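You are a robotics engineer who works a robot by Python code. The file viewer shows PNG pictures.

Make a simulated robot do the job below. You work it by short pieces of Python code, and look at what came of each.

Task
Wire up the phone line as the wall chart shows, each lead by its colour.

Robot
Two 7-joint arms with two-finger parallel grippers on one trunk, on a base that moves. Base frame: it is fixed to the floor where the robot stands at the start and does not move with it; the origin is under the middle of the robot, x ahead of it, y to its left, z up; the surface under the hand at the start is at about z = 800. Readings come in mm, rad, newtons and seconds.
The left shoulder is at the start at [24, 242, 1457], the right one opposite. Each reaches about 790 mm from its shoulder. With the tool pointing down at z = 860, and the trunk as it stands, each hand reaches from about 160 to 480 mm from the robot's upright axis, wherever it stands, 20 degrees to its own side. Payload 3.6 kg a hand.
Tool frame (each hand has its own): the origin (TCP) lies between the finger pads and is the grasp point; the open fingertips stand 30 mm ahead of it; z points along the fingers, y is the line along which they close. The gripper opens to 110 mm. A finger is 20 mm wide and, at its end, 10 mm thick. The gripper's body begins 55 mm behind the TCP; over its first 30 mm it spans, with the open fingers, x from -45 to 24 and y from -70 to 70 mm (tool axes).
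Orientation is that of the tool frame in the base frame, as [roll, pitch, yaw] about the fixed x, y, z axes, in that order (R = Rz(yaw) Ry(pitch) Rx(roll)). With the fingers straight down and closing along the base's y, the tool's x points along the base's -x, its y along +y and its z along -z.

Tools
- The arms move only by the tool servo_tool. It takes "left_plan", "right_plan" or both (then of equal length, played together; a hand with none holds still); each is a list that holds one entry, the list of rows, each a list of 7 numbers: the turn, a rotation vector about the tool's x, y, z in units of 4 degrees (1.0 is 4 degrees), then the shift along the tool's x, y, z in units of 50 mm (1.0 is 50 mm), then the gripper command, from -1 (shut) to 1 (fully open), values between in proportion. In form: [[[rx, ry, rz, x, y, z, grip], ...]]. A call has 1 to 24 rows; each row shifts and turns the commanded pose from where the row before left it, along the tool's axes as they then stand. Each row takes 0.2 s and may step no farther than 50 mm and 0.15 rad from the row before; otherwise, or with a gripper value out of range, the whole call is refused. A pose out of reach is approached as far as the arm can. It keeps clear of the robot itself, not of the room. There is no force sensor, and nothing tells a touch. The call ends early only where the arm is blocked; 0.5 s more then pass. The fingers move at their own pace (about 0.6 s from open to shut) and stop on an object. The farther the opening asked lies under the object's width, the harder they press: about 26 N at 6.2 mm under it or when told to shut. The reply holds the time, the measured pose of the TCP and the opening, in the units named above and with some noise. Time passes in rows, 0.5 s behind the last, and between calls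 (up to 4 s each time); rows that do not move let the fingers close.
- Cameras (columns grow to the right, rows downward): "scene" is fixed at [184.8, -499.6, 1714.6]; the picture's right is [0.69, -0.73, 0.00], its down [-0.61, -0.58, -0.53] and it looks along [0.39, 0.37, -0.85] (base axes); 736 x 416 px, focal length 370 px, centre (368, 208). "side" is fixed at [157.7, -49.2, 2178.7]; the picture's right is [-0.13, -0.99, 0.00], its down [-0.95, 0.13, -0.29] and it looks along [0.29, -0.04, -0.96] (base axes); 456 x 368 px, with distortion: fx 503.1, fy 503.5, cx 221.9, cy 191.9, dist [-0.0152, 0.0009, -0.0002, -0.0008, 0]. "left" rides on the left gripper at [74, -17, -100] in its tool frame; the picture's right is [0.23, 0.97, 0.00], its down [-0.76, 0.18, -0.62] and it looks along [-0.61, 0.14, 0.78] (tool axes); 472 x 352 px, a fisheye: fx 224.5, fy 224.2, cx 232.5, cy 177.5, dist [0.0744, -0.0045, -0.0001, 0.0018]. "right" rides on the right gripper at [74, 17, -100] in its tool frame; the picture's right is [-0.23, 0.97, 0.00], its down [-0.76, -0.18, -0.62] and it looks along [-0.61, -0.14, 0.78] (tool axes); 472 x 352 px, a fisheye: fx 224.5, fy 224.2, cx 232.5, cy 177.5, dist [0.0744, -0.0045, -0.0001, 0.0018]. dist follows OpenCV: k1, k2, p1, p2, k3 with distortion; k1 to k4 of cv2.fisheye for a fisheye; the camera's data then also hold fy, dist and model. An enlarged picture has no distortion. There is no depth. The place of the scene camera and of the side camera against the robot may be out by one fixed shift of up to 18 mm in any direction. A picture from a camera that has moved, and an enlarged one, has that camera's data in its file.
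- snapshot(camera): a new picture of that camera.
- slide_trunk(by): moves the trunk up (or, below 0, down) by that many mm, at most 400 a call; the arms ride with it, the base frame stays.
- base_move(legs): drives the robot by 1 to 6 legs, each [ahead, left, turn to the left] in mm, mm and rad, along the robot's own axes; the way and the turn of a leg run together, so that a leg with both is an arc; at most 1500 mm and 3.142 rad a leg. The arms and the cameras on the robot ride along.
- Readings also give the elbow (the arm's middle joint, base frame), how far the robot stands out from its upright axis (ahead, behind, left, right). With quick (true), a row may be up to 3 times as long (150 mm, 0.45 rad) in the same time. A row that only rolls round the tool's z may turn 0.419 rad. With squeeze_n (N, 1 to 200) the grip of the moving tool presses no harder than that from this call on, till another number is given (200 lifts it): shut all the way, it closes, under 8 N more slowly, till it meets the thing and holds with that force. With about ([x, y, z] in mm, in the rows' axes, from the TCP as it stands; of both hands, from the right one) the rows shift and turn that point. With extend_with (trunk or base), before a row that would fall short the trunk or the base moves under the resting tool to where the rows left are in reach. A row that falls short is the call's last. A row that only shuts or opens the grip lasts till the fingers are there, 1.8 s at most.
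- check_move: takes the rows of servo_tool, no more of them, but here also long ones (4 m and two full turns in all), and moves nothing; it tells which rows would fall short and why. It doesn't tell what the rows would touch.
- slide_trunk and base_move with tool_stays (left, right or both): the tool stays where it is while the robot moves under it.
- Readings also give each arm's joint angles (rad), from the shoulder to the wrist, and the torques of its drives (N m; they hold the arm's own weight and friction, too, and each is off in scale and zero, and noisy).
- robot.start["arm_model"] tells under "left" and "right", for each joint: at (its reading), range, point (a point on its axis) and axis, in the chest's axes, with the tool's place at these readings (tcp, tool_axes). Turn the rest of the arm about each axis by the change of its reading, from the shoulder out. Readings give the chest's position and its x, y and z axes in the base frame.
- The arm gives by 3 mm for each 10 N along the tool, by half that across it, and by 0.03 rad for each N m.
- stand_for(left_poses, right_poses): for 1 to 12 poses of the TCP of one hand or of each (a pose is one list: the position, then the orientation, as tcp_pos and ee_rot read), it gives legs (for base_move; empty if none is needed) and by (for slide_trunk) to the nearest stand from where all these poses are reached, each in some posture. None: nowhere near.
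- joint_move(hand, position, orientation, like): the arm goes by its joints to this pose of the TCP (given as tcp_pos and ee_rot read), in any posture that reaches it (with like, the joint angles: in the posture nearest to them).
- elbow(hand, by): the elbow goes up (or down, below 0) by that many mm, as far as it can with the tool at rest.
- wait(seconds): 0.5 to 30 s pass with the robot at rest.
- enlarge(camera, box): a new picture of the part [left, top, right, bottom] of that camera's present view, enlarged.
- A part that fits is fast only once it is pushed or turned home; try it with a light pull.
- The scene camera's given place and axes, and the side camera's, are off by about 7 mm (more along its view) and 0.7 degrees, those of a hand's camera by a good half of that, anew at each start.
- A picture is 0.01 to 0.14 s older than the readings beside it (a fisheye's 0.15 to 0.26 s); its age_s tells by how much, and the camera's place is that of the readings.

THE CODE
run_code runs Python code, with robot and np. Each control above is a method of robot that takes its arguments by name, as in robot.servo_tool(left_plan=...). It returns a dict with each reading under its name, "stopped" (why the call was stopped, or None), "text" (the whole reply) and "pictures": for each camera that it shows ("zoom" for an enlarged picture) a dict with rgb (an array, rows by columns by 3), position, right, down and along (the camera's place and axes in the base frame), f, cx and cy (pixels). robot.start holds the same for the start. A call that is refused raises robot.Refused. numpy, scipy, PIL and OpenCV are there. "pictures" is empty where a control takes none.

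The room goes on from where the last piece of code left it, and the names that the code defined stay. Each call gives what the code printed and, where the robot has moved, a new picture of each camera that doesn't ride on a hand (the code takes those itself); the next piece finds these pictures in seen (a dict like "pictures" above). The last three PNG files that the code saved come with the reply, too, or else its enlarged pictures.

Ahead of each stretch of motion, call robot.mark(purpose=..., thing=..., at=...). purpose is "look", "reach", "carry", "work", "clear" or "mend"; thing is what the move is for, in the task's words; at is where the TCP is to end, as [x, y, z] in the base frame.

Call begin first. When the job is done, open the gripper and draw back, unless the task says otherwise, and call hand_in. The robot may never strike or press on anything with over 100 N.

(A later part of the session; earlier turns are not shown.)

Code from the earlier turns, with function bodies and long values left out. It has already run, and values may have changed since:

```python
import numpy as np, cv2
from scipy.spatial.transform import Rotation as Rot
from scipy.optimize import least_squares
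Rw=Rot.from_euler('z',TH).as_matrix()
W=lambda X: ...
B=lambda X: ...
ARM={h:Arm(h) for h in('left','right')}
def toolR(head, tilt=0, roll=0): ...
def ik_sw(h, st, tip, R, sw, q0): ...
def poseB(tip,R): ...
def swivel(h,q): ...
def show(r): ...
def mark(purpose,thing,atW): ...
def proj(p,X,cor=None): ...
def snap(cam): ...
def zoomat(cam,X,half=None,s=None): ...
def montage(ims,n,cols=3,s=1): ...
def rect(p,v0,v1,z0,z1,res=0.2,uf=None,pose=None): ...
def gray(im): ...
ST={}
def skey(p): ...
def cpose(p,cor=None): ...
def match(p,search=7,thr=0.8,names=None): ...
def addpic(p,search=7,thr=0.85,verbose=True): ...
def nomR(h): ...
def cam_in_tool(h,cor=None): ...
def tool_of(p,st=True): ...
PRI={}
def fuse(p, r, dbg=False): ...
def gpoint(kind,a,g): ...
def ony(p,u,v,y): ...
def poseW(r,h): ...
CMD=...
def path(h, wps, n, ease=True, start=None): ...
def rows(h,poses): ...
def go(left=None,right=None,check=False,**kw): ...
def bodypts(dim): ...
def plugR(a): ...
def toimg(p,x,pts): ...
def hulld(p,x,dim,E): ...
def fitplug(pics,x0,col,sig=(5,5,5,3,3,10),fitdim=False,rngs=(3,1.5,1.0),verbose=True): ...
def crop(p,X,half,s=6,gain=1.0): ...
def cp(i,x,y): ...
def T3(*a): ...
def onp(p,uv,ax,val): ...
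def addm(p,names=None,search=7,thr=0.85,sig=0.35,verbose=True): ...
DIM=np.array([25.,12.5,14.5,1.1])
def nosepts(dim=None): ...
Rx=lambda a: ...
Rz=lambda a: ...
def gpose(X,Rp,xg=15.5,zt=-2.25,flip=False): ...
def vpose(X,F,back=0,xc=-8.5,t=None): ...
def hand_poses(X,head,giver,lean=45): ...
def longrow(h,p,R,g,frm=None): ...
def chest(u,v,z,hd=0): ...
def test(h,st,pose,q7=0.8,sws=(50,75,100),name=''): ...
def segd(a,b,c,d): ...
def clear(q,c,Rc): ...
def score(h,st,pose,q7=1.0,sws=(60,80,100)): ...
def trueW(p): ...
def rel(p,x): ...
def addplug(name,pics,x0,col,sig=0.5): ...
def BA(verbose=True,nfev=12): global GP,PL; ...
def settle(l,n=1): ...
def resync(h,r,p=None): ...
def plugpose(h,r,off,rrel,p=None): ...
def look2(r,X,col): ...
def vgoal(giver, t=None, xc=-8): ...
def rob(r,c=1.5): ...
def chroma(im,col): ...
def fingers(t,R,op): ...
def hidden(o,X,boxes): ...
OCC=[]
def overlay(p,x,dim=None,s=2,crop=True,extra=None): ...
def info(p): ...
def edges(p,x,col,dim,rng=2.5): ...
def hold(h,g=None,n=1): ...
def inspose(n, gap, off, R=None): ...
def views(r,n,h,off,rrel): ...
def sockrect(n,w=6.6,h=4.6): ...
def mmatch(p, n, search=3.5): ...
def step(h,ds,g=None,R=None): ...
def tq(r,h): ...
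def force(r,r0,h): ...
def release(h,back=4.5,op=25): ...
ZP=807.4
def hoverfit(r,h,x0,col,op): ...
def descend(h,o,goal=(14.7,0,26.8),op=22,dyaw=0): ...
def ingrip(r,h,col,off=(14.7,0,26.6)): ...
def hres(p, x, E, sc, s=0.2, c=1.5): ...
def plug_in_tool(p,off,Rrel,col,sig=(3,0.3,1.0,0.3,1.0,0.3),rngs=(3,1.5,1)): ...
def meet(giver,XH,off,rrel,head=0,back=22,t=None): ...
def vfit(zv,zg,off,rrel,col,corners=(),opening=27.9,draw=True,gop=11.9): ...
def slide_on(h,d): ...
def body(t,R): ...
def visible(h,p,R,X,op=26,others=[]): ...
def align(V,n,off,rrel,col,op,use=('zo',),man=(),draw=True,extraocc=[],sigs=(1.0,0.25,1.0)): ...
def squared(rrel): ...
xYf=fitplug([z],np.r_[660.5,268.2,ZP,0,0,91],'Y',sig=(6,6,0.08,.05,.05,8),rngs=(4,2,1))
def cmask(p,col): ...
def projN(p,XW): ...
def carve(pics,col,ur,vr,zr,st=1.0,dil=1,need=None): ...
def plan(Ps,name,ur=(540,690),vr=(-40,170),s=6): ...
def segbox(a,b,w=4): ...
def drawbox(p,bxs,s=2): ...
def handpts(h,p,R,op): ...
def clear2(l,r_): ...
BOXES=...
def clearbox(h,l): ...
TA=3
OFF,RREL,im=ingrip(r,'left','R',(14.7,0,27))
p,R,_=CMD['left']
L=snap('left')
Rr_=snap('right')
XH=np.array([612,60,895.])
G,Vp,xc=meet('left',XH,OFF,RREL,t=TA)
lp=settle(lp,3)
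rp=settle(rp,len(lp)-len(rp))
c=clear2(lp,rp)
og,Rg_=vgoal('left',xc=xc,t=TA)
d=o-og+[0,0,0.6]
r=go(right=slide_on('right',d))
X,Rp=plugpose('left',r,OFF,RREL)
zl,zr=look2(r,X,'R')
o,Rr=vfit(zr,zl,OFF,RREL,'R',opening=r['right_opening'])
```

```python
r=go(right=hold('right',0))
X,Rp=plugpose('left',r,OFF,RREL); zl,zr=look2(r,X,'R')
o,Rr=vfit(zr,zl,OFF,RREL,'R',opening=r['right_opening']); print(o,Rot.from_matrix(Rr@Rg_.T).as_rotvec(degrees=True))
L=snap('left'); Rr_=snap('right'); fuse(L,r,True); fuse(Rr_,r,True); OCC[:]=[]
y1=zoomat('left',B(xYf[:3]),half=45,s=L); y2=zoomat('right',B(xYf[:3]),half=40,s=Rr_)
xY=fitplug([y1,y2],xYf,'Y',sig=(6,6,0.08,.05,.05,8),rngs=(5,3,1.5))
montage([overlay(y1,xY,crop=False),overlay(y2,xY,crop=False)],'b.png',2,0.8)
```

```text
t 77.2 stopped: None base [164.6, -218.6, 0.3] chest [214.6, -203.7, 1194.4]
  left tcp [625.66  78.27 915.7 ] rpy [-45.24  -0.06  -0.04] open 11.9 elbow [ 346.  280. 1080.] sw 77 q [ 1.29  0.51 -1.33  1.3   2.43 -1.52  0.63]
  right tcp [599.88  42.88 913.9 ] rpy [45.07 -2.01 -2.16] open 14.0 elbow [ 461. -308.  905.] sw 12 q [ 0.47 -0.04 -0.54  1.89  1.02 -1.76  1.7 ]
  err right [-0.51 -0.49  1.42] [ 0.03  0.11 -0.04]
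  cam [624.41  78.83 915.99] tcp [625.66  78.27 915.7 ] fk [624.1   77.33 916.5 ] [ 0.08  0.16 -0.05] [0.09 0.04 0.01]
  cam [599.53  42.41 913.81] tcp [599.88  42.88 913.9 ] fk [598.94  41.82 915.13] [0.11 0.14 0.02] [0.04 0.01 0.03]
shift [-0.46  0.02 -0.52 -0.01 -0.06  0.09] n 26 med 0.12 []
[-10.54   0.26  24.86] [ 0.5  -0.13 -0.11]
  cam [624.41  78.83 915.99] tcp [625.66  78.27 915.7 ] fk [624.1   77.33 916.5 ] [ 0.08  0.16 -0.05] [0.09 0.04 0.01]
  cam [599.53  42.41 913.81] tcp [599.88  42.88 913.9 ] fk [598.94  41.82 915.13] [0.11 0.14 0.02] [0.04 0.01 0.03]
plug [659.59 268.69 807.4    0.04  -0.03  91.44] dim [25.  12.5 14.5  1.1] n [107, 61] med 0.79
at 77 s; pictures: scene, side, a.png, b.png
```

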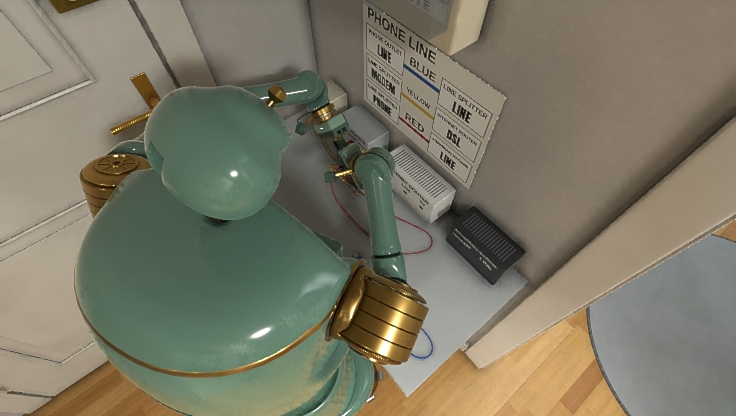

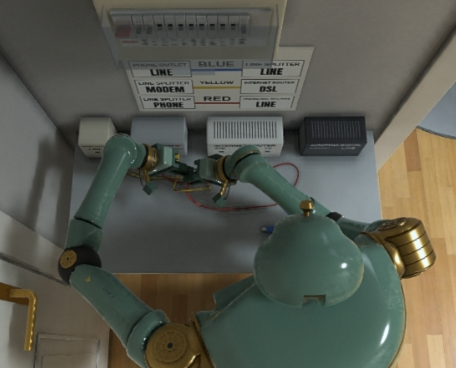

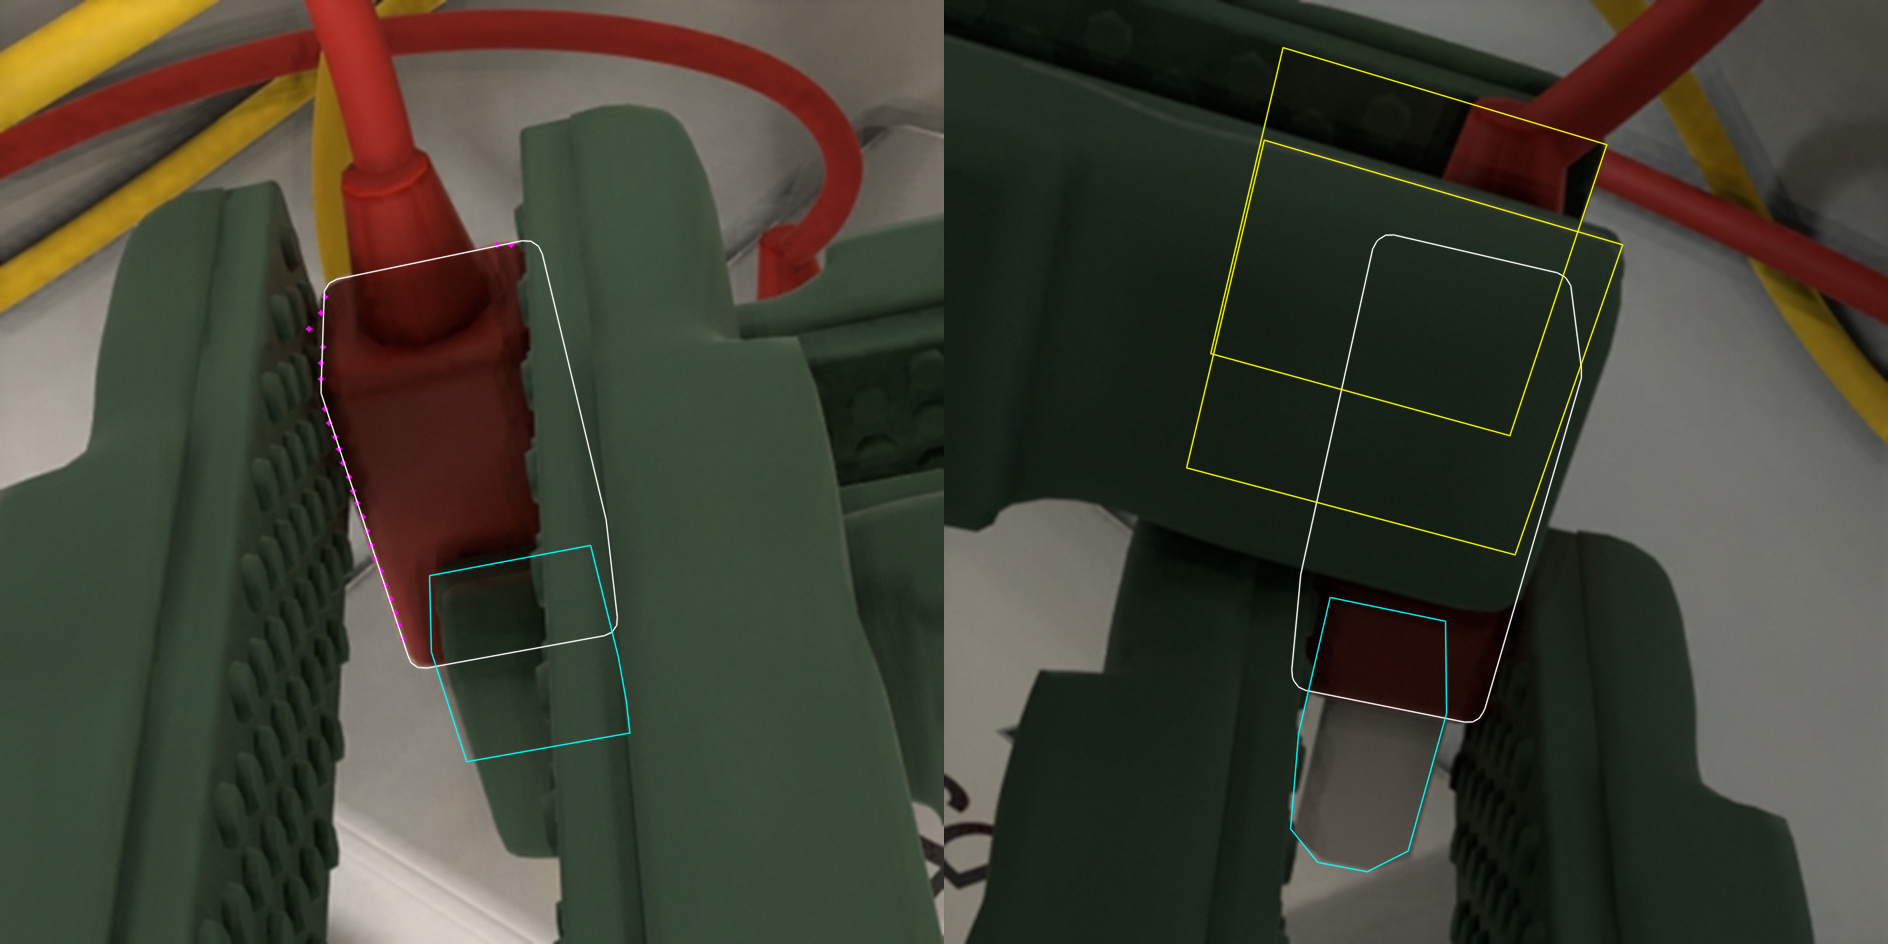

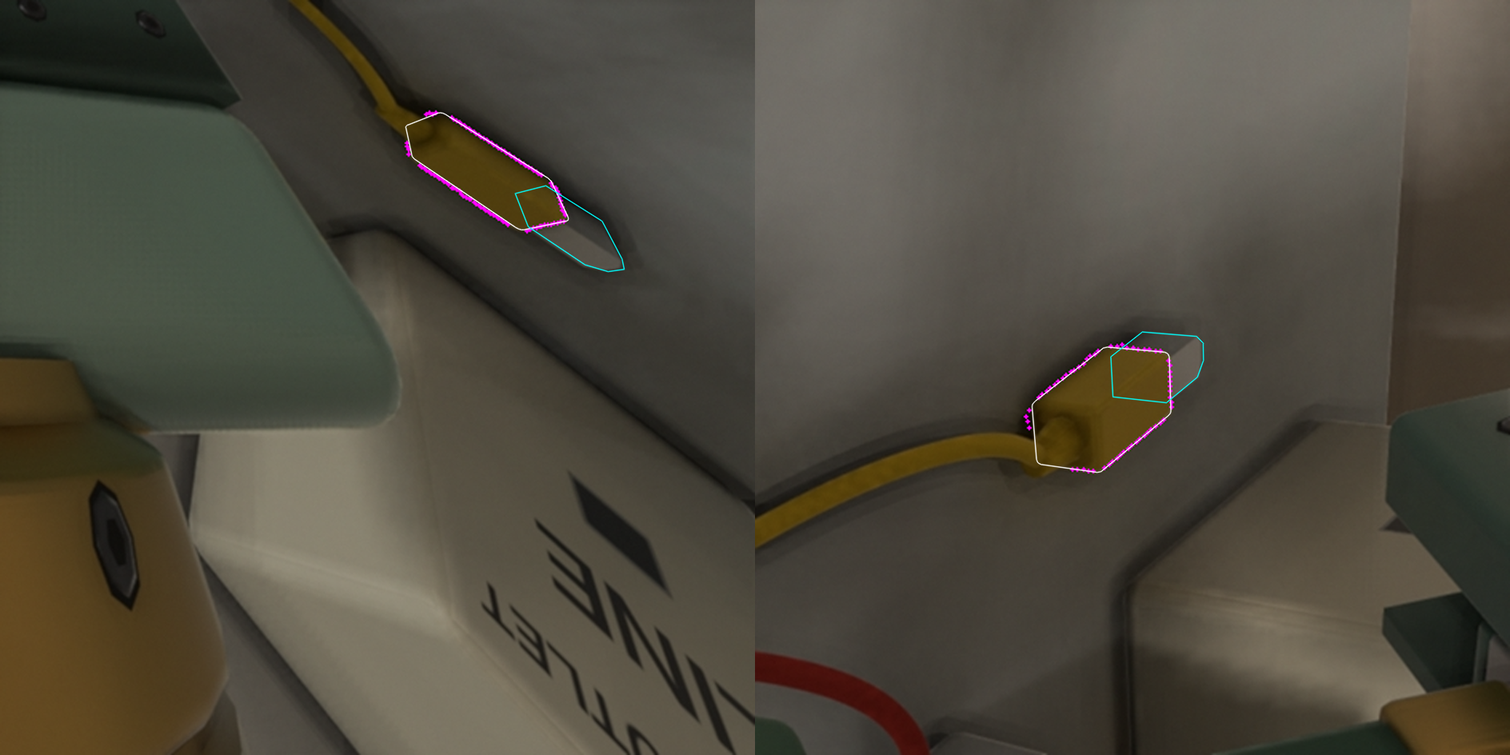

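```python
VOFF=np.array([o[0],0,o[2]]); VREL=squared(Rr); print(VOFF)
p,R,_=CMD['left']; Rg=toolR(91.3)
XY0=np.array([660.2,268.5,ZP]); hov=np.array([646,266.5,864.])
ret=[(p,R,27),(p-R[:,2]*14,R,27),(p-R[:,2]*34,R,27)]
lp=path('left',[(np.array([632,185,935.]),Rz(42)@Rx(-25)@toolR(0),38),(hov,Rg,52)],14,start=ret[-1])
print(clear2(ret+lp,hold('right',n=17)),clearbox('left',ret+lp+[(hov-[0,0,30],Rg,52)]))
rr=go(left=ret+lp+[(hov-[0,0,30],Rg,52),(hov-[0,-17,30],Rg,20)],check=True)
print(robot.start['arm_model']['left'].keys() if isinstance(robot.start['arm_model']['left'],dict) else '')
print([j['range'] for j in robot.start['arm_model']['left']['joints']] if 'joints' in robot.start['arm_model']['left'] else robot.start['arm_model']['left'])
```

```text
[-10.54   0.    24.86]
[  4.   4.  14.  19.  31.  44.  55.  69.  84.  99. 101. 103. 107. 114. 122. 121. 122.] [56.1 59.  65.6 67.7 64.8 59.6 53.6 47.7 42.2 36.8 31.2 27.4 24.8 24.8 24.5 17.2 15.7  4.7]
every row is in reach
dict_keys(['at', 'range', 'point', 'axis', 'slides', 'tcp', 'tool_axes'])
{'at': [0.95086, 0.30857, -1.27828, 1.87134, 1.82177, -2.25741, 2.22023], 'range': [[-1.15192, 2.96706], [-0.40143, 2.56563], [-2.56563, 2.56563], [0.03491, 2.51327], [-2.86234, 2.86234], [-2.86234, 2.86234], [-3.00197, 3.00197]], 'point': [[19.5, 173.9, 0.2], [19.5, 241.9, 0.2], [92.1, 270.4, -51.6], [273.3, 310.1, -170.5], [312.8, 222.0, -164.4], [343.4, 33.8, -120.0], [344.0, 33.8, -175.0]], 'axis': [[0.0, -1.0, 0.0002], [0.5807, 0.0001, 0.8141], [-0.7757, -0.3035, 0.5533], [-0.4847, -0.2749, -0.8303], [-0.1564, 0.9613, -0.227], [-0.6959, 0.5233, 0.4919], [-0.012, -0.0001, 0.9999]], 'slides': [False, False, False, False, False, False, False], 'tcp': [345.7, 33.8, -310.0], 'tool_axes': [[-0.9999, -0.0005, -0.012], [-0.0006, 1.0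, 0.0001], [0.012, 0.0001, -0.9999]]}
at 77 s; pictures: scene, side
```

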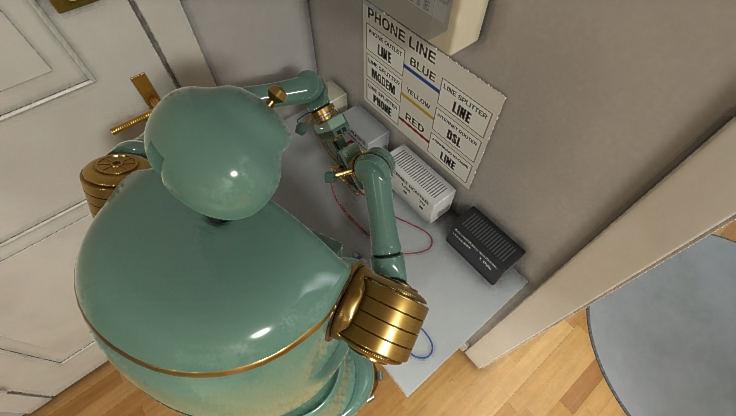

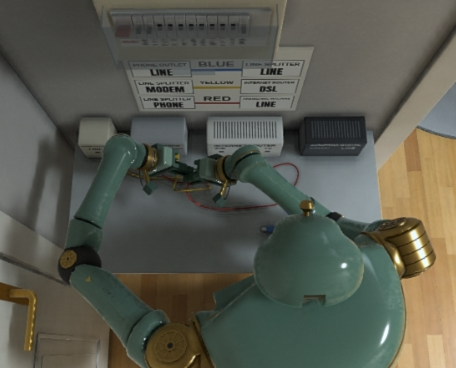

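```python
def elbows(h,p,R,r):
    Rc=np.array(r['chest axes']).T; c=np.array(r['chest position']); A=ARM[h]
    pc=Rc.T@(B(p)-c); Rt=Rc.T@Rw@R; out=[]; rs=np.random.RandomState(0); q0=np.array(r[h+'_joint angles'])
    for k in range(60):
        q,e=A.ik(pc,Rt,q0+rs.randn(7)*0.6)
        if e<0.5:
            ps=A.fk(q,True)[2]; out.append((round(swivel(h,q)),W(c+Rc@ps[3]).round(),q.round(2)))
    out.sort(key=lambda a:a[0]); last=-999
    for a in out:
        if a[0]-last>=6: print(a); last=a[0]
elbows('left',hov-[0,-17,30],Rg,r)
print(r['left_elbow'],W(np.array(r['chest position'])+np.array(r['chest axes']).T@ARM['left'].fk(np.array(r['left_joint angles']),True)[2][3]))
```

```text
(31, array([ 365.,  212., 1019.]), array([ 1.03,  0.22, -0.5 ,  0.9 ,  1.22, -2.06,  2.09]))
(41, array([ 362.,  226., 1029.]), array([ 1.07,  0.28, -0.66,  0.9 ,  1.34, -2.  ,  2.12]))
(51, array([ 360.,  239., 1041.]), array([ 1.13,  0.34, -0.84,  0.9 ,  1.45, -1.92,  2.14]))
(57, array([ 360.,  246., 1050.]), array([ 1.16,  0.36, -0.94,  0.9 ,  1.52, -1.87,  2.14]))
(66, array([ 361.,  255., 1064.]), array([ 1.22,  0.4 , -1.11,  0.9 ,  1.62, -1.79,  2.14]))
(74, array([ 362.,  262., 1077.]), array([ 1.29,  0.42, -1.27,  0.9 ,  1.71, -1.71,  2.13]))
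(81, array([ 364.,  266., 1089.]), array([ 1.34,  0.43, -1.4 ,  0.9 ,  1.79, -1.64,  2.12]))
(87, array([ 367.,  268., 1098.]), array([ 1.38,  0.44, -1.51,  0.9 ,  1.85, -1.58,  2.11]))
(93, array([ 370.,  269., 1110.]), array([ 1.44,  0.44, -1.64,  0.9 ,  1.93, -1.52,  2.09]))
(99, array([ 373.,  270., 1119.]), array([ 1.48,  0.43, -1.74,  0.9 ,  1.99, -1.46,  2.07]))
(106, array([ 378.,  269., 1132.]), array([ 1.54,  0.42, -1.88,  0.9 ,  2.08, -1.39,  2.04]))
(112, array([ 382.,  267., 1141.]), array([ 1.58,  0.4 , -1.99,  0.9 ,  2.15, -1.33,  2.01]))
(118, array([ 387.,  264., 1151.]), array([ 1.63,  0.38, -2.1 ,  0.9 ,  2.23, -1.28,  1.98]))
(129, array([ 395.,  256., 1166.]), array([ 1.69,  0.34, -2.29,  0.9 ,  2.39, -1.18,  1.91]))
(138, array([ 403.,  247., 1178.]), array([ 1.74,  0.29, -2.45,  0.9 ,  2.53, -1.11,  1.84]))
[380.5, 230.7, 1080.2] [ 343.9   280.33 1081.16]
at 77 s; pictures: none, as the robot has not moved
```

```python
mark('clear','red lead near plug (passed to the right hand)',ret[-1][0])
r=go(left=ret)
mark('reach','yellow lead far plug',hov)
r=go(left=settle(lp,1))
S,zh,x,o,Rr=hoverfit(r,'left',np.r_[XY0,0,0,91.3],'Y',52)
S2=snap('right'); fuse(S2,r,True)
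montage([overlay(zh,x,crop=False),drawbox(zoomat('right',B([680,280,880]),half=60,s=S2),body(*trueW(S))+[(np.zeros(3),np.eye(3),np.array(BOXES['outlet'][0]),np.array(BOXES['outlet'][1]))])],'a.png',2)
```

```text
t 78.5 stopped: None base [164.6, -218.6, 0.3] chest [214.6, -203.7, 1194.4]
  left tcp [624.32 103.01 938.1 ] rpy [-45.24  -0.06  -0.04] open 27.1 elbow [ 338.  289. 1095.] sw 77 q [ 1.33  0.54 -1.32  1.29  2.5  -1.6   0.65]
  right tcp [599.06  43.77 913.  ] rpy [45.07 -2.01 -2.22] open 14.0 elbow [ 461. -308.  905.] sw 12 q [ 0.47 -0.04 -0.54  1.89  1.02 -1.76  1.7 ]
  err left [-0.32 -0.05  0.35] [-0.24 -0.06 -0.04]
t 82.2 stopped: None base [164.6, -218.6, 0.3] chest [214.5, -203.7, 1194.4]
  left tcp [644.04 266.25 867.4 ] rpy [ 0.03  0.34 91.24] open 51.8 elbow [ 364.  284. 1140.] sw 100 q [ 1.55  0.48 -1.76  1.06  2.02 -1.51  2.19]
  right tcp [598.96  43.76 913.1 ] rpy [45.07 -2.01 -2.16] open 13.9 elbow [ 461. -306.  903.] sw 11 q [ 0.46 -0.05 -0.53  1.89  1.02 -1.77  1.7 ]
  err left [-1.96 -0.25  3.4 ] [-0.34  0.03 -0.06]
  cam [643.59 268.26 866.67] tcp [644.04 266.25 867.4 ] fk [642.76 266.08 866.8 ] [-0.09  0.07  0.1 ] [-0.06  0.03 -0.03]
plug [659.96 265.56 813.07  -0.     0.    91.19] dim [25.  12.5 14.5  1.1] n [60] med 1.68
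in tool [  1.75 -16.11  53.97] yaw -0.006426277010543981
  cam [599.63  42.51 913.82] tcp [598.96  43.76 913.1 ] fk [599.17  41.8  914.72] [0.11 0.14 0.04] [ 0.07  0.2  -0.06]
at 82 s; pictures: scene, side, a.png
```

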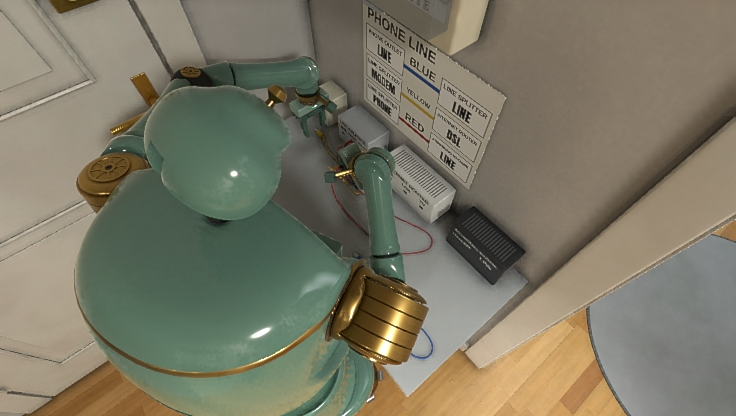

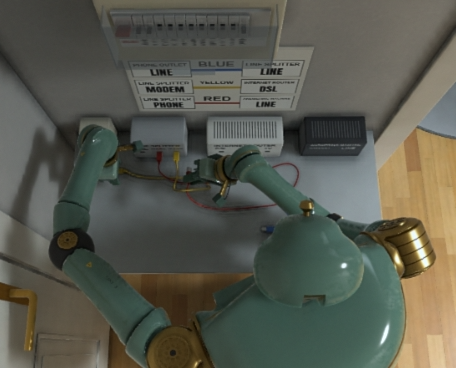

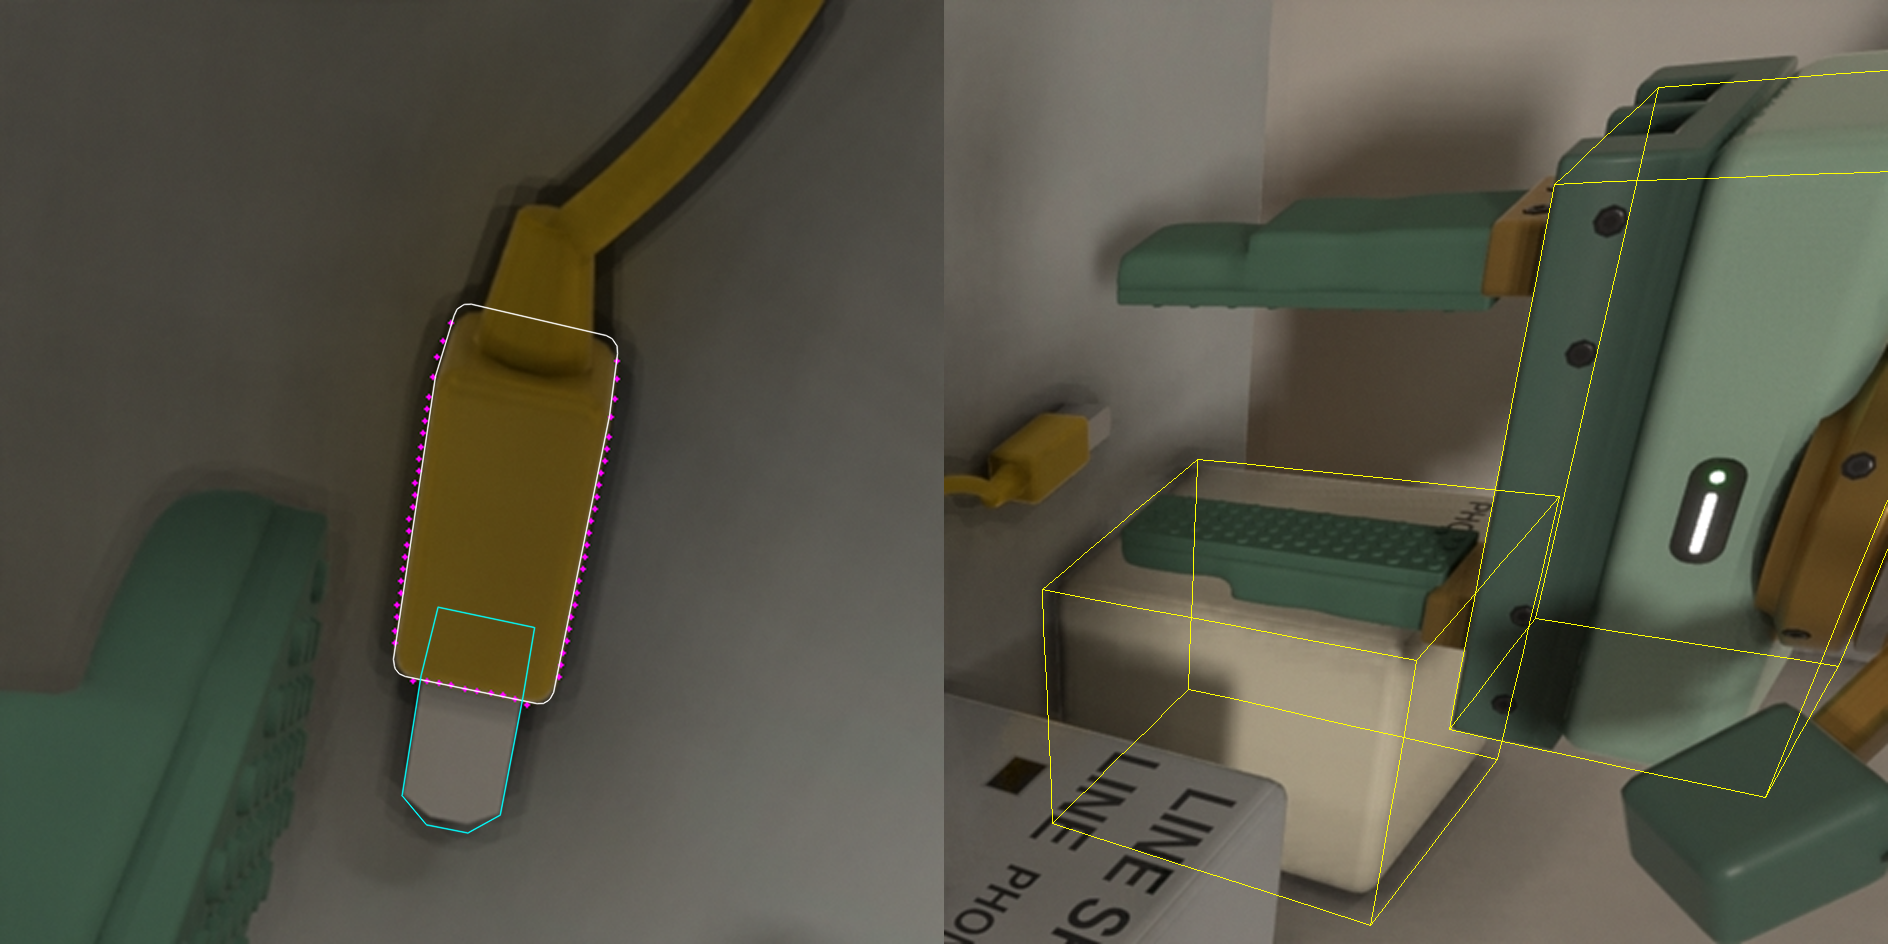

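```python
t,Rt=trueW(S); p,R,_=CMD['left']; pd=p+(np.array([642.3,267.0,834.4])-t); print(pd)
lp=[(p+(pd-p)*[1,1,f],R,57) for f in(.3,.7,.95,1)]+[(pd,R,44),(pd,R,34),(pd,R,25),(pd,R,17),(pd,R,17)]
mark('reach','yellow lead far plug',pd)
r0=r; r=go(left=lp)
S=snap('left'); fuse(S,r,True); ST[skey(S)]=PRI[skey(S)]; z=zoomat('left',B([644,268,808]),half=55,s=S)
OCC[:]=fingers(*trueW(S),17)
def fitflat(z,x0,col,rngs=(4,2,1)):
    x=np.array(x0,float)
    for rng in rngs:
        E,sc=edges(z,x,col,DIM,rng); mk=lambda y:np.r_[y[0],y[1],ZP,0,0,y[2]]
        s=least_squares(lambda y:np.r_[hres(z,mk(y),E,sc,0.3,2 if rng<3 else 6),(y-np.array(x0)[[0,1,5]])/[6,6,10]],x[[0,1,5]]); x=mk(s.x)
    print('flat',x,len(E)); return x
x=fitflat(z,np.r_[644.2,268.5,ZP,0,0,91.3],'Y'); o,Rr=rel(S,x); print(o,np.degrees(np.arctan2(Rr[1,0],-Rr[0,0])))
montage([overlay(z,x,crop=False)],'a.png',2)
```

```text
[644.48 266.25 831.36]
t 84.8 stopped: None base [164.6, -218.6, 0.3] chest [214.6, -203.7, 1194.4]
  left tcp [642.23 264.69 832.4 ] rpy [-0.21 -0.06 91.07] open 16.9 elbow [ 369.  271. 1117.] sw 99 q [ 1.49  0.45 -1.76  1.    1.97 -1.45  2.15]
  right tcp [598.96  43.76 913.  ] rpy [45.07 -2.01 -2.22] open 13.9 elbow [ 461. -306.  903.] sw 11 q [ 0.46 -0.05 -0.53  1.89  1.02 -1.77  1.7 ]
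  err left [-2.25 -1.56  1.04] [ 0.06 -0.2  -0.23]
  cam [643.07 265.11 832.26] tcp [642.23 264.69 832.4 ] fk [642.36 264.93 832.84] [ 0.03  0.06 -0.  ] [0.05 0.03 0.18]
flat [641.29 269.75 807.4    0.     0.    95.6 ] 61
[-4.86  1.38 24.93] 4.521257906099876
at 85 s; pictures: scene, side, a.png
```

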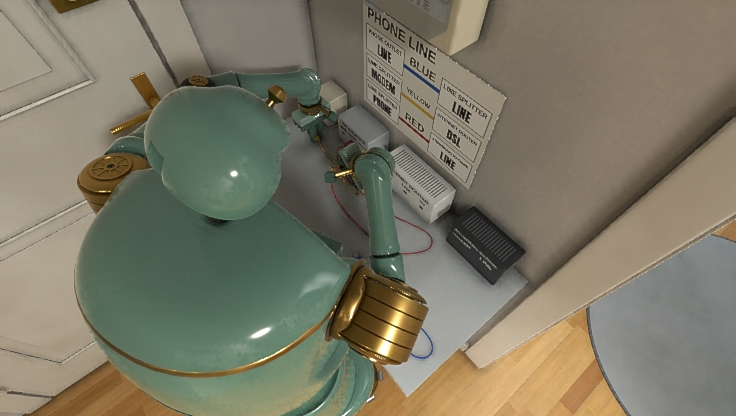

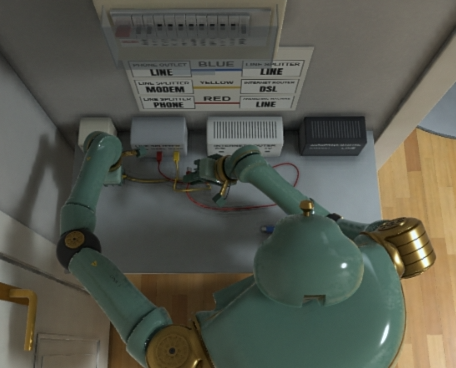

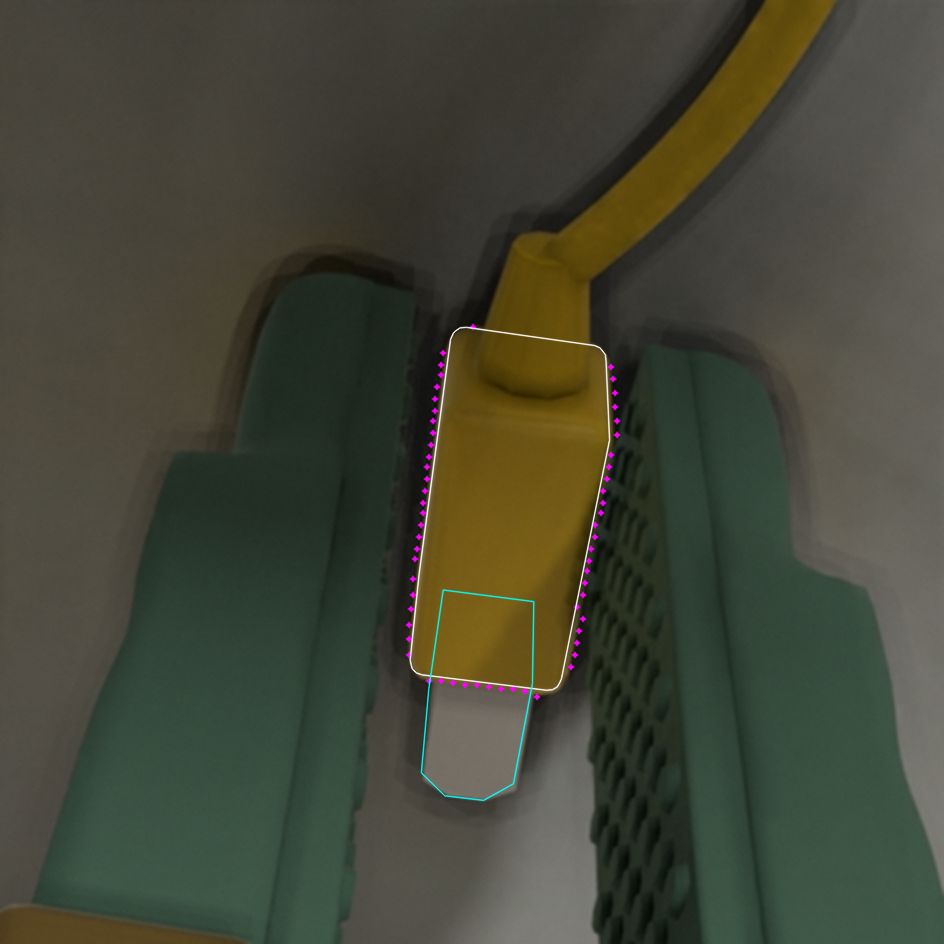

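```python
p,R,_=CMD['left']; R1=Rz(4.3)@R; Xc_=p+R@o; pg=Xc_-R1@[14.3,0,26.8]; print(pg-p)
mark('reach','yellow lead far plug',pg)
r=go(left=[(p+(pg-p)*[.1,.1,.8],Rz(2)@R,25),(p+(pg-p)*[.55,.55,1],R1,25),(p+(pg-p)*[.93,.93,1],R1,25),(pg,R1,25),(pg,R1,0)])
OFF,RREL,im=ingrip(r,'left','Y',(14.7,0,26.8)); print(OFF,RREL); montage([im],'a.png',2)
```

```text
[-2.88 19.06  1.87]
t 86.5 stopped: None base [164.6, -218.6, 0.3] chest [214.5, -203.7, 1194.4]
  left tcp [639.19 284.16 835.9 ] rpy [-0.03  0.06 95.77] open 12.0 elbow [ 367.  279. 1122.] sw 99 q [ 1.49  0.46 -1.75  0.95  1.98 -1.45  2.17]
  right tcp [598.96  43.76 913.  ] rpy [45.07 -2.01 -2.16] open 13.9 elbow [ 461. -306.  903.] sw 11 q [ 0.46 -0.05 -0.53  1.89  1.02 -1.77  1.7 ]
  err left [-2.41 -1.15  2.67] [-0.05 -0.04  0.17]
in tool [16.19 -0.07 26.45] rot [0.23 0.16 0.22] n 53 med 0.47
[16.19 -0.07 26.45] [[-1. -0. -0.]
 [-0.  1.  0.]
 [ 0.  0. -1.]]
at 87 s; pictures: scene, side, a.png
```

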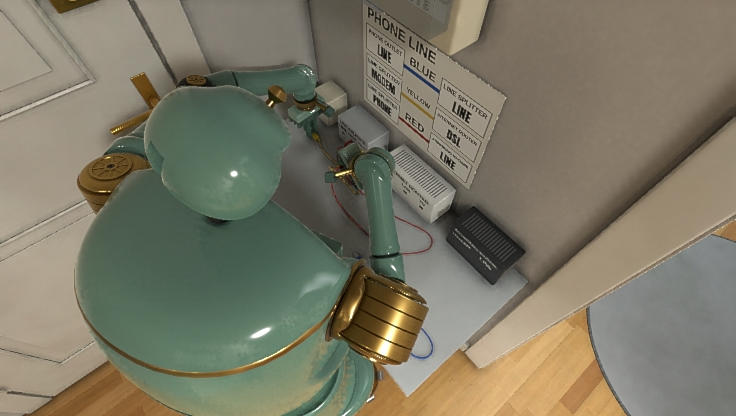

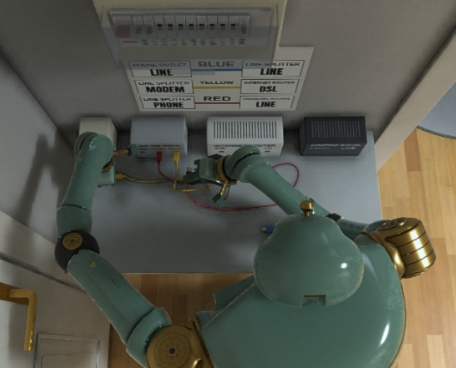

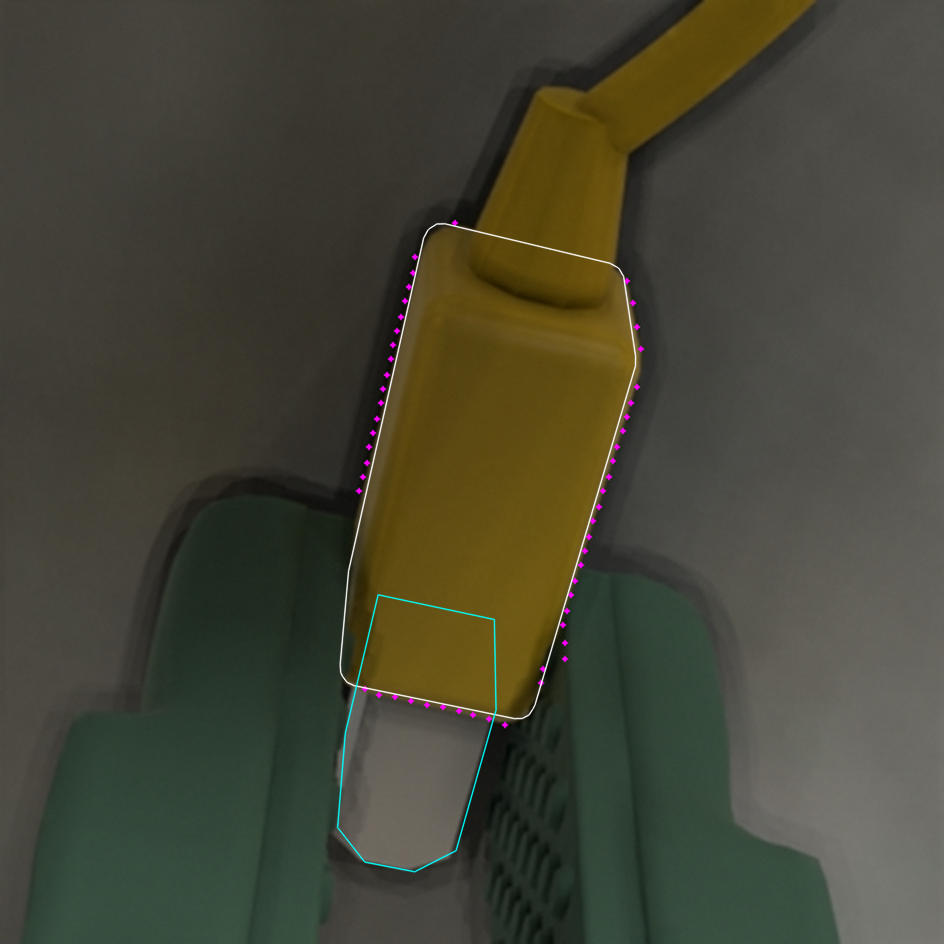

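```python
RA=toolR(0,TA); print(Rot.from_matrix(RA@VREL).as_euler('xyz',degrees=True))
pA,_=inspose('AL',9,VOFF,R=RA); print(pA)
elbows('right',pA,RA,r); print(); elbows('right',pA+[32,0,0],RA,r)
mid=np.array([605,-165,905.])
rp1=path('right',[(mid,Rx(18)@RA,0)],9)
rp2=path('right',[(np.array([622,-330,885.]),Rx(3)@RA,0),(pA,RA,0)],10,start=rp1[-1])
print(clearbox('right',rp1+rp2)); go(right=rp1+rp2+[(pA+[32,0,0],RA,0)],check=True);
```

```text
[-90.    -0.13   0.  ]
[ 656.17 -381.78  869.5 ]
(35, array([ 441., -543.,  935.]), array([ 0.06,  0.6 ,  0.13,  2.23,  1.94, -2.83,  1.99]))
(41, array([ 449., -564.,  952.]), array([ 0.05,  0.69,  0.08,  2.23,  1.84, -2.63,  1.9 ]))
(49, array([ 460., -587.,  976.]), array([ 0.04,  0.81,  0.02,  2.23,  1.77, -2.43,  1.84]))
(57, array([ 473., -607., 1003.]), array([ 0.05,  0.94, -0.06,  2.23,  1.73, -2.25,  1.8 ]))
(63, array([ 483., -618., 1024.]), array([ 0.06,  1.02, -0.12,  2.23,  1.7 , -2.13,  1.78]))
(70, array([ 495., -628., 1050.]), array([ 0.09,  1.12, -0.21,  2.23,  1.67, -1.99,  1.76]))
(76, array([ 505., -634., 1073.]), array([ 0.15,  1.21, -0.31,  2.23,  1.65, -1.88,  1.75]))
(82, array([ 517., -638., 1099.]), array([ 0.27,  1.3 , -0.48,  2.23,  1.63, -1.75,  1.74]))
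(89, array([ 530., -638., 1127.]), array([ 0.55,  1.38, -0.82,  2.23,  1.61, -1.62,  1.74]))

(-41, array([ 461., -235.,  936.]), array([ 0.62, -0.37,  0.83,  2.11,  0.58, -2.81,  0.59]))
(33, array([ 463., -530.,  935.]), array([ 0.16,  0.59,  0.11,  2.11,  1.92, -2.83,  1.92]))
(39, array([ 469., -550.,  950.]), array([ 0.15,  0.68,  0.06,  2.11,  1.83, -2.64,  1.84]))
(48, array([ 480., -576.,  977.]), array([ 0.15,  0.81, -0.02,  2.11,  1.77, -2.42,  1.77]))
(55, array([ 490., -593.,  999.]), array([ 0.16,  0.91, -0.1 ,  2.11,  1.74, -2.28,  1.74]))
(61, array([ 498., -605., 1019.]), array([ 0.18,  0.99, -0.17,  2.11,  1.72, -2.16,  1.72]))
(67, array([ 508., -616., 1043.]), array([ 0.22,  1.09, -0.26,  2.11,  1.7 , -2.02,  1.7 ]))
(74, array([ 519., -623., 1067.]), array([ 0.29,  1.18, -0.39,  2.11,  1.69, -1.9 ,  1.69]))
(81, array([ 530., -628., 1094.]), array([ 0.42,  1.27, -0.58,  2.11,  1.67, -1.77,  1.67]))
(89, array([ 544., -629., 1128.]), array([ 0.77,  1.36, -1.  ,  2.11,  1.66, -1.6 ,  1.66]))
[82.6 82.8 83.  83.5 84.  84.7 85.5 86.7 86.4 86.3 85.3 83.2 80.4 76.9 72.7 67.6 55.  41.2 34.2]
every row is in reach
at 87 s; pictures: scene, side
```

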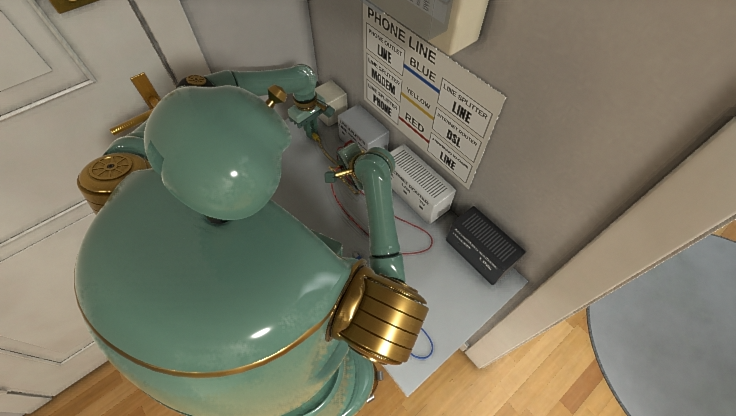

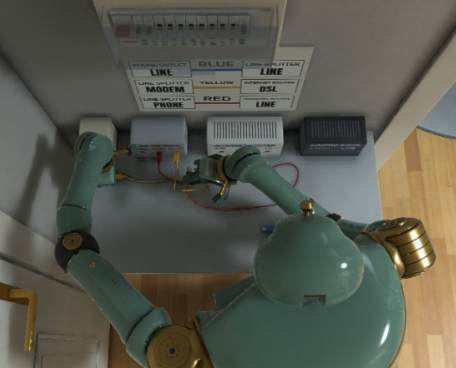

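```python
def elbow_at(h,l,r,sws):
    Rc=np.array(r['chest axes']).T; c=np.array(r['chest position']); A=ARM[h]; sg=1 if h=='left' else -1; out=[]
    for sw in sws:
        q=np.array(r[h+'_joint angles']); row=[]
        for p,R,_ in l:
            pc=Rc.T@(B(p)-c); Rt=Rc.T@Rw@R
            def f(q):
                x,Rq=A.fk(q); return np.r_[(x-pc)/300,cv2.Rodrigues(Rt@Rq.T)[0].ravel(),np.radians(swivel(h,q)-sw)]
            q=least_squares(f,q,max_nfev=30).x; e=W(c+Rc@A.fk(q,True)[2][3]); ok=((q>A.rng[:,0])&(q<A.rng[:,1])).all()
            row.append('%d,%d,%d%s'%(*e,'' if ok else '!'))
        print(sw,row)
elbow_at('right',(rp1+rp2)[::3],r,(10,25,40))
```

```text
10 ['453,-308,903', '449,-337,895', '445,-363,891', '432,-388,887!', '398,-429,884!', '376,-445,885!', '396,-448,887!']
25 ['501,-341,916', '497,-377,911', '489,-411,908', '480,-432,907', '448,-477,906!', '416,-504,908!', '422,-509,911!']
40 ['548,-366,943', '544,-409,940', '533,-449,940', '522,-474,940', '489,-520,941', '455,-549,944', '446,-559,947']
at 87 s; pictures: none, as the robot has not moved
```

```python
p,R,_=CMD['left']
lp=path('left',[(p+[-6,-4,26],R,0),(np.array([618,215,900.]),Rz(60)@Rx(-12)@toolR(0),0)],9)
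print(clearbox('left',lp))
mark('carry','red lead near plug to answering machine LINE',pA)
r0=r; r=go(left=lp,right=rp1)
L=snap('left'); Rr_=snap('right'); montage([L,Rr_],'a.png',2,2)
montage([zoomat('side',B([610,0,830]),half=90),zoomat('scene',B([610,0,830]),half=110)],'b.png',2,1.6)
```

```text
[12.5 26.5 37.9 47.8 57.4 67.8 65.5 64.9 64.8]
t 89.0 stopped: None base [164.6, -218.6, 0.3] chest [214.4, -203.8, 1194.9]
  left tcp [617.13 213.95 903.8 ] rpy [-12.18   0.11  59.73] open 11.9 elbow [ 314.  322. 1150.] sw 95 q [ 1.56  0.69 -1.68  1.53  1.88 -1.36  1.84]
  right tcp [ 603.16 -166.38  905.7 ] rpy [17.97 -2.92 -0.84] open 13.9 elbow [ 515. -456.  932.] sw 36 q [ 0.46  0.48 -0.5   2.29  1.68 -2.43  2.28]
  err left [-0.87 -1.05  3.8 ] [-0.19 -0.1  -0.27]
  err right [-1.84 -1.38  0.7 ] [-0.06 -0.07  0.08]
at 89 s; pictures: scene, side, a.png
```

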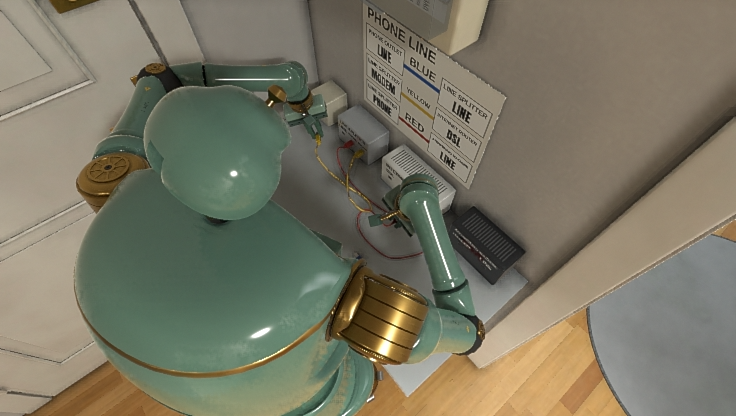

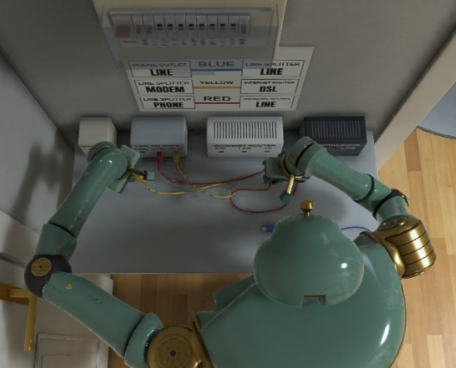

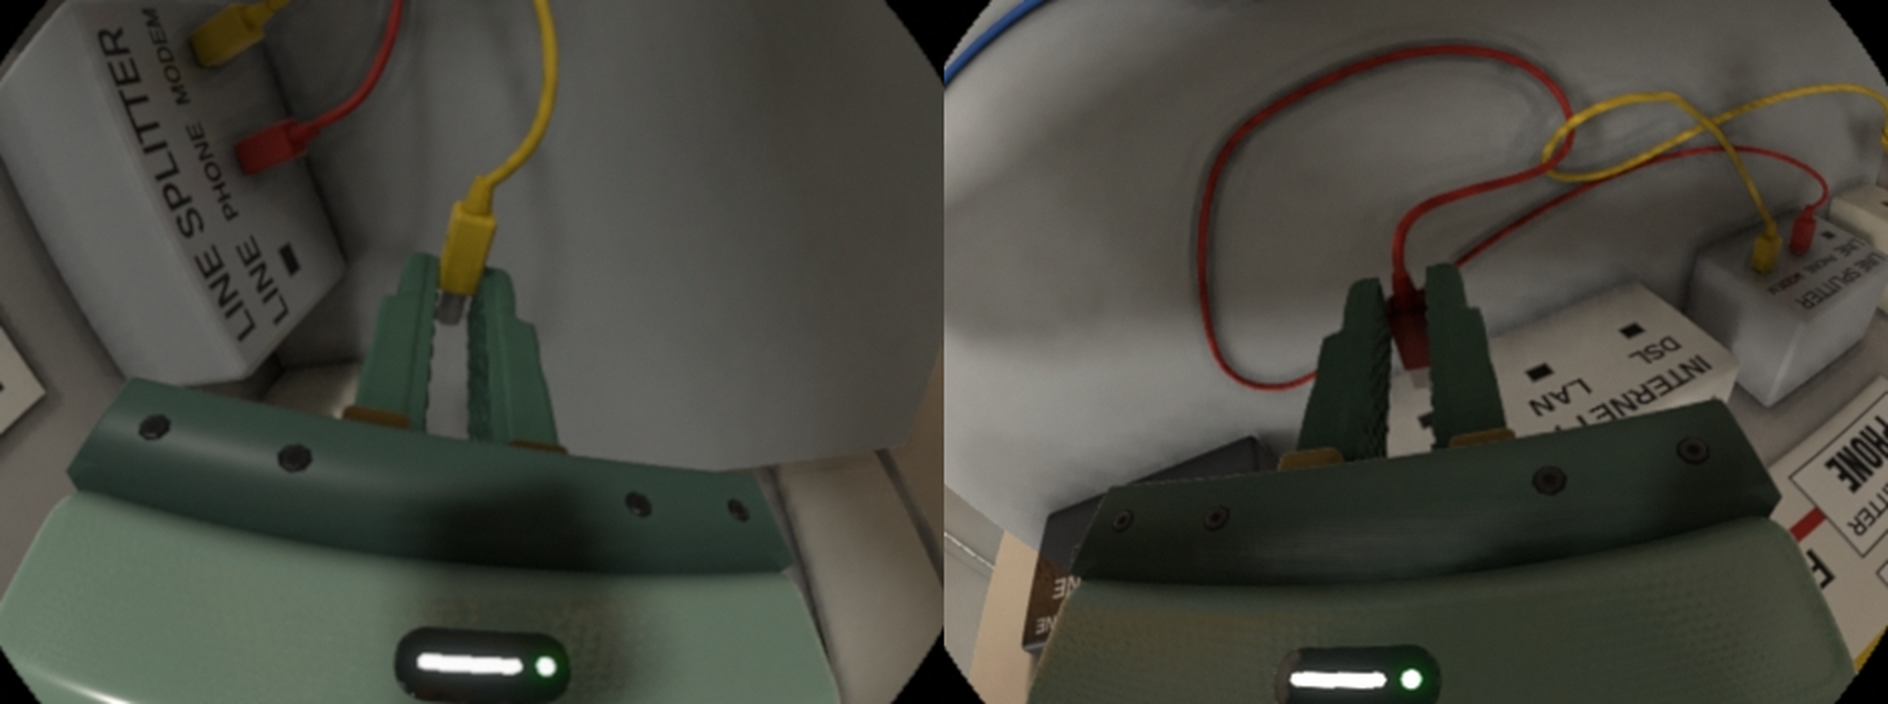

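```python
OFFY,RRELY=OFF.copy(),RREL.copy(); OFFY[2]=27.2; OFFY[0]=15.75
XHY=np.array([612,35,892.]); GY,VpY,xcY=meet('left',XHY,OFFY,RRELY,t=12)
rp=settle(path('right',[(np.array([622,-330,885.]),Rx(3)@RA,0),(pA,RA,0)],12),2)
lp=settle(path('left',[(GY[0],GY[1],0)],12),2)
print(clearbox('left',lp),clearbox('right',rp))
r=go(left=lp,right=rp)
V,xp=views(r,'AL','right',VOFF,VREL)
montage([V['A']['rgb'],V['O']['rgb']],'b.png',2,2)
montage([V['za'],V['zw'],V['zo'],V['zc'],V['zs']],'c.png',3,1)
```

```text
[64.2 63.2 62.1 61.4 61.  61.  61.2 61.8 63.3 62.6 55.9 52.5 52.5 52.5] [86.3 85.7 84.7 82.3 79.9 77.  73.7 69.9 63.6 51.3 39.9 34.2 34.2 34.2]
t 91.9 stopped: None base [164.6, -218.6, 0.3] chest [214.5, -203.8, 1194.3]
  left tcp [626.4   54.95 912.4 ] rpy [-45.24   0.23  -0.21] open 11.9 elbow [ 351.  273. 1079.] sw 77 q [ 1.28  0.47 -1.34  1.32  2.4  -1.49  0.66]
  right tcp [ 653.35 -383.    870.1 ] rpy [ 0.21 -2.98  0.13] open 13.9 elbow [ 461. -597.  986.] sw 53 q [ 0.02  0.87  0.01  2.24  1.76 -2.35  1.81]
  err left [-1.35  0.67  1.22] [-0.24  0.23 -0.21]
  err right [-2.82 -1.22  0.6 ] [0.21 0.02 0.14]
  cam [ 653.63 -383.46  871.15] tcp [ 653.35 -383.    870.1 ] fk [ 653.23 -384.26  870.81] [ 0.05  0.01 -0.04] [ 0.06  0.05 -0.08]
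  cam [627.59  53.63 911.92] tcp [626.4   54.95 912.4 ] fk [626.05  52.75 912.52] [ 0.03  0.03 -0.02] [-0.01  0.    0.03]
at 92 s; pictures: scene, side, b.png
```

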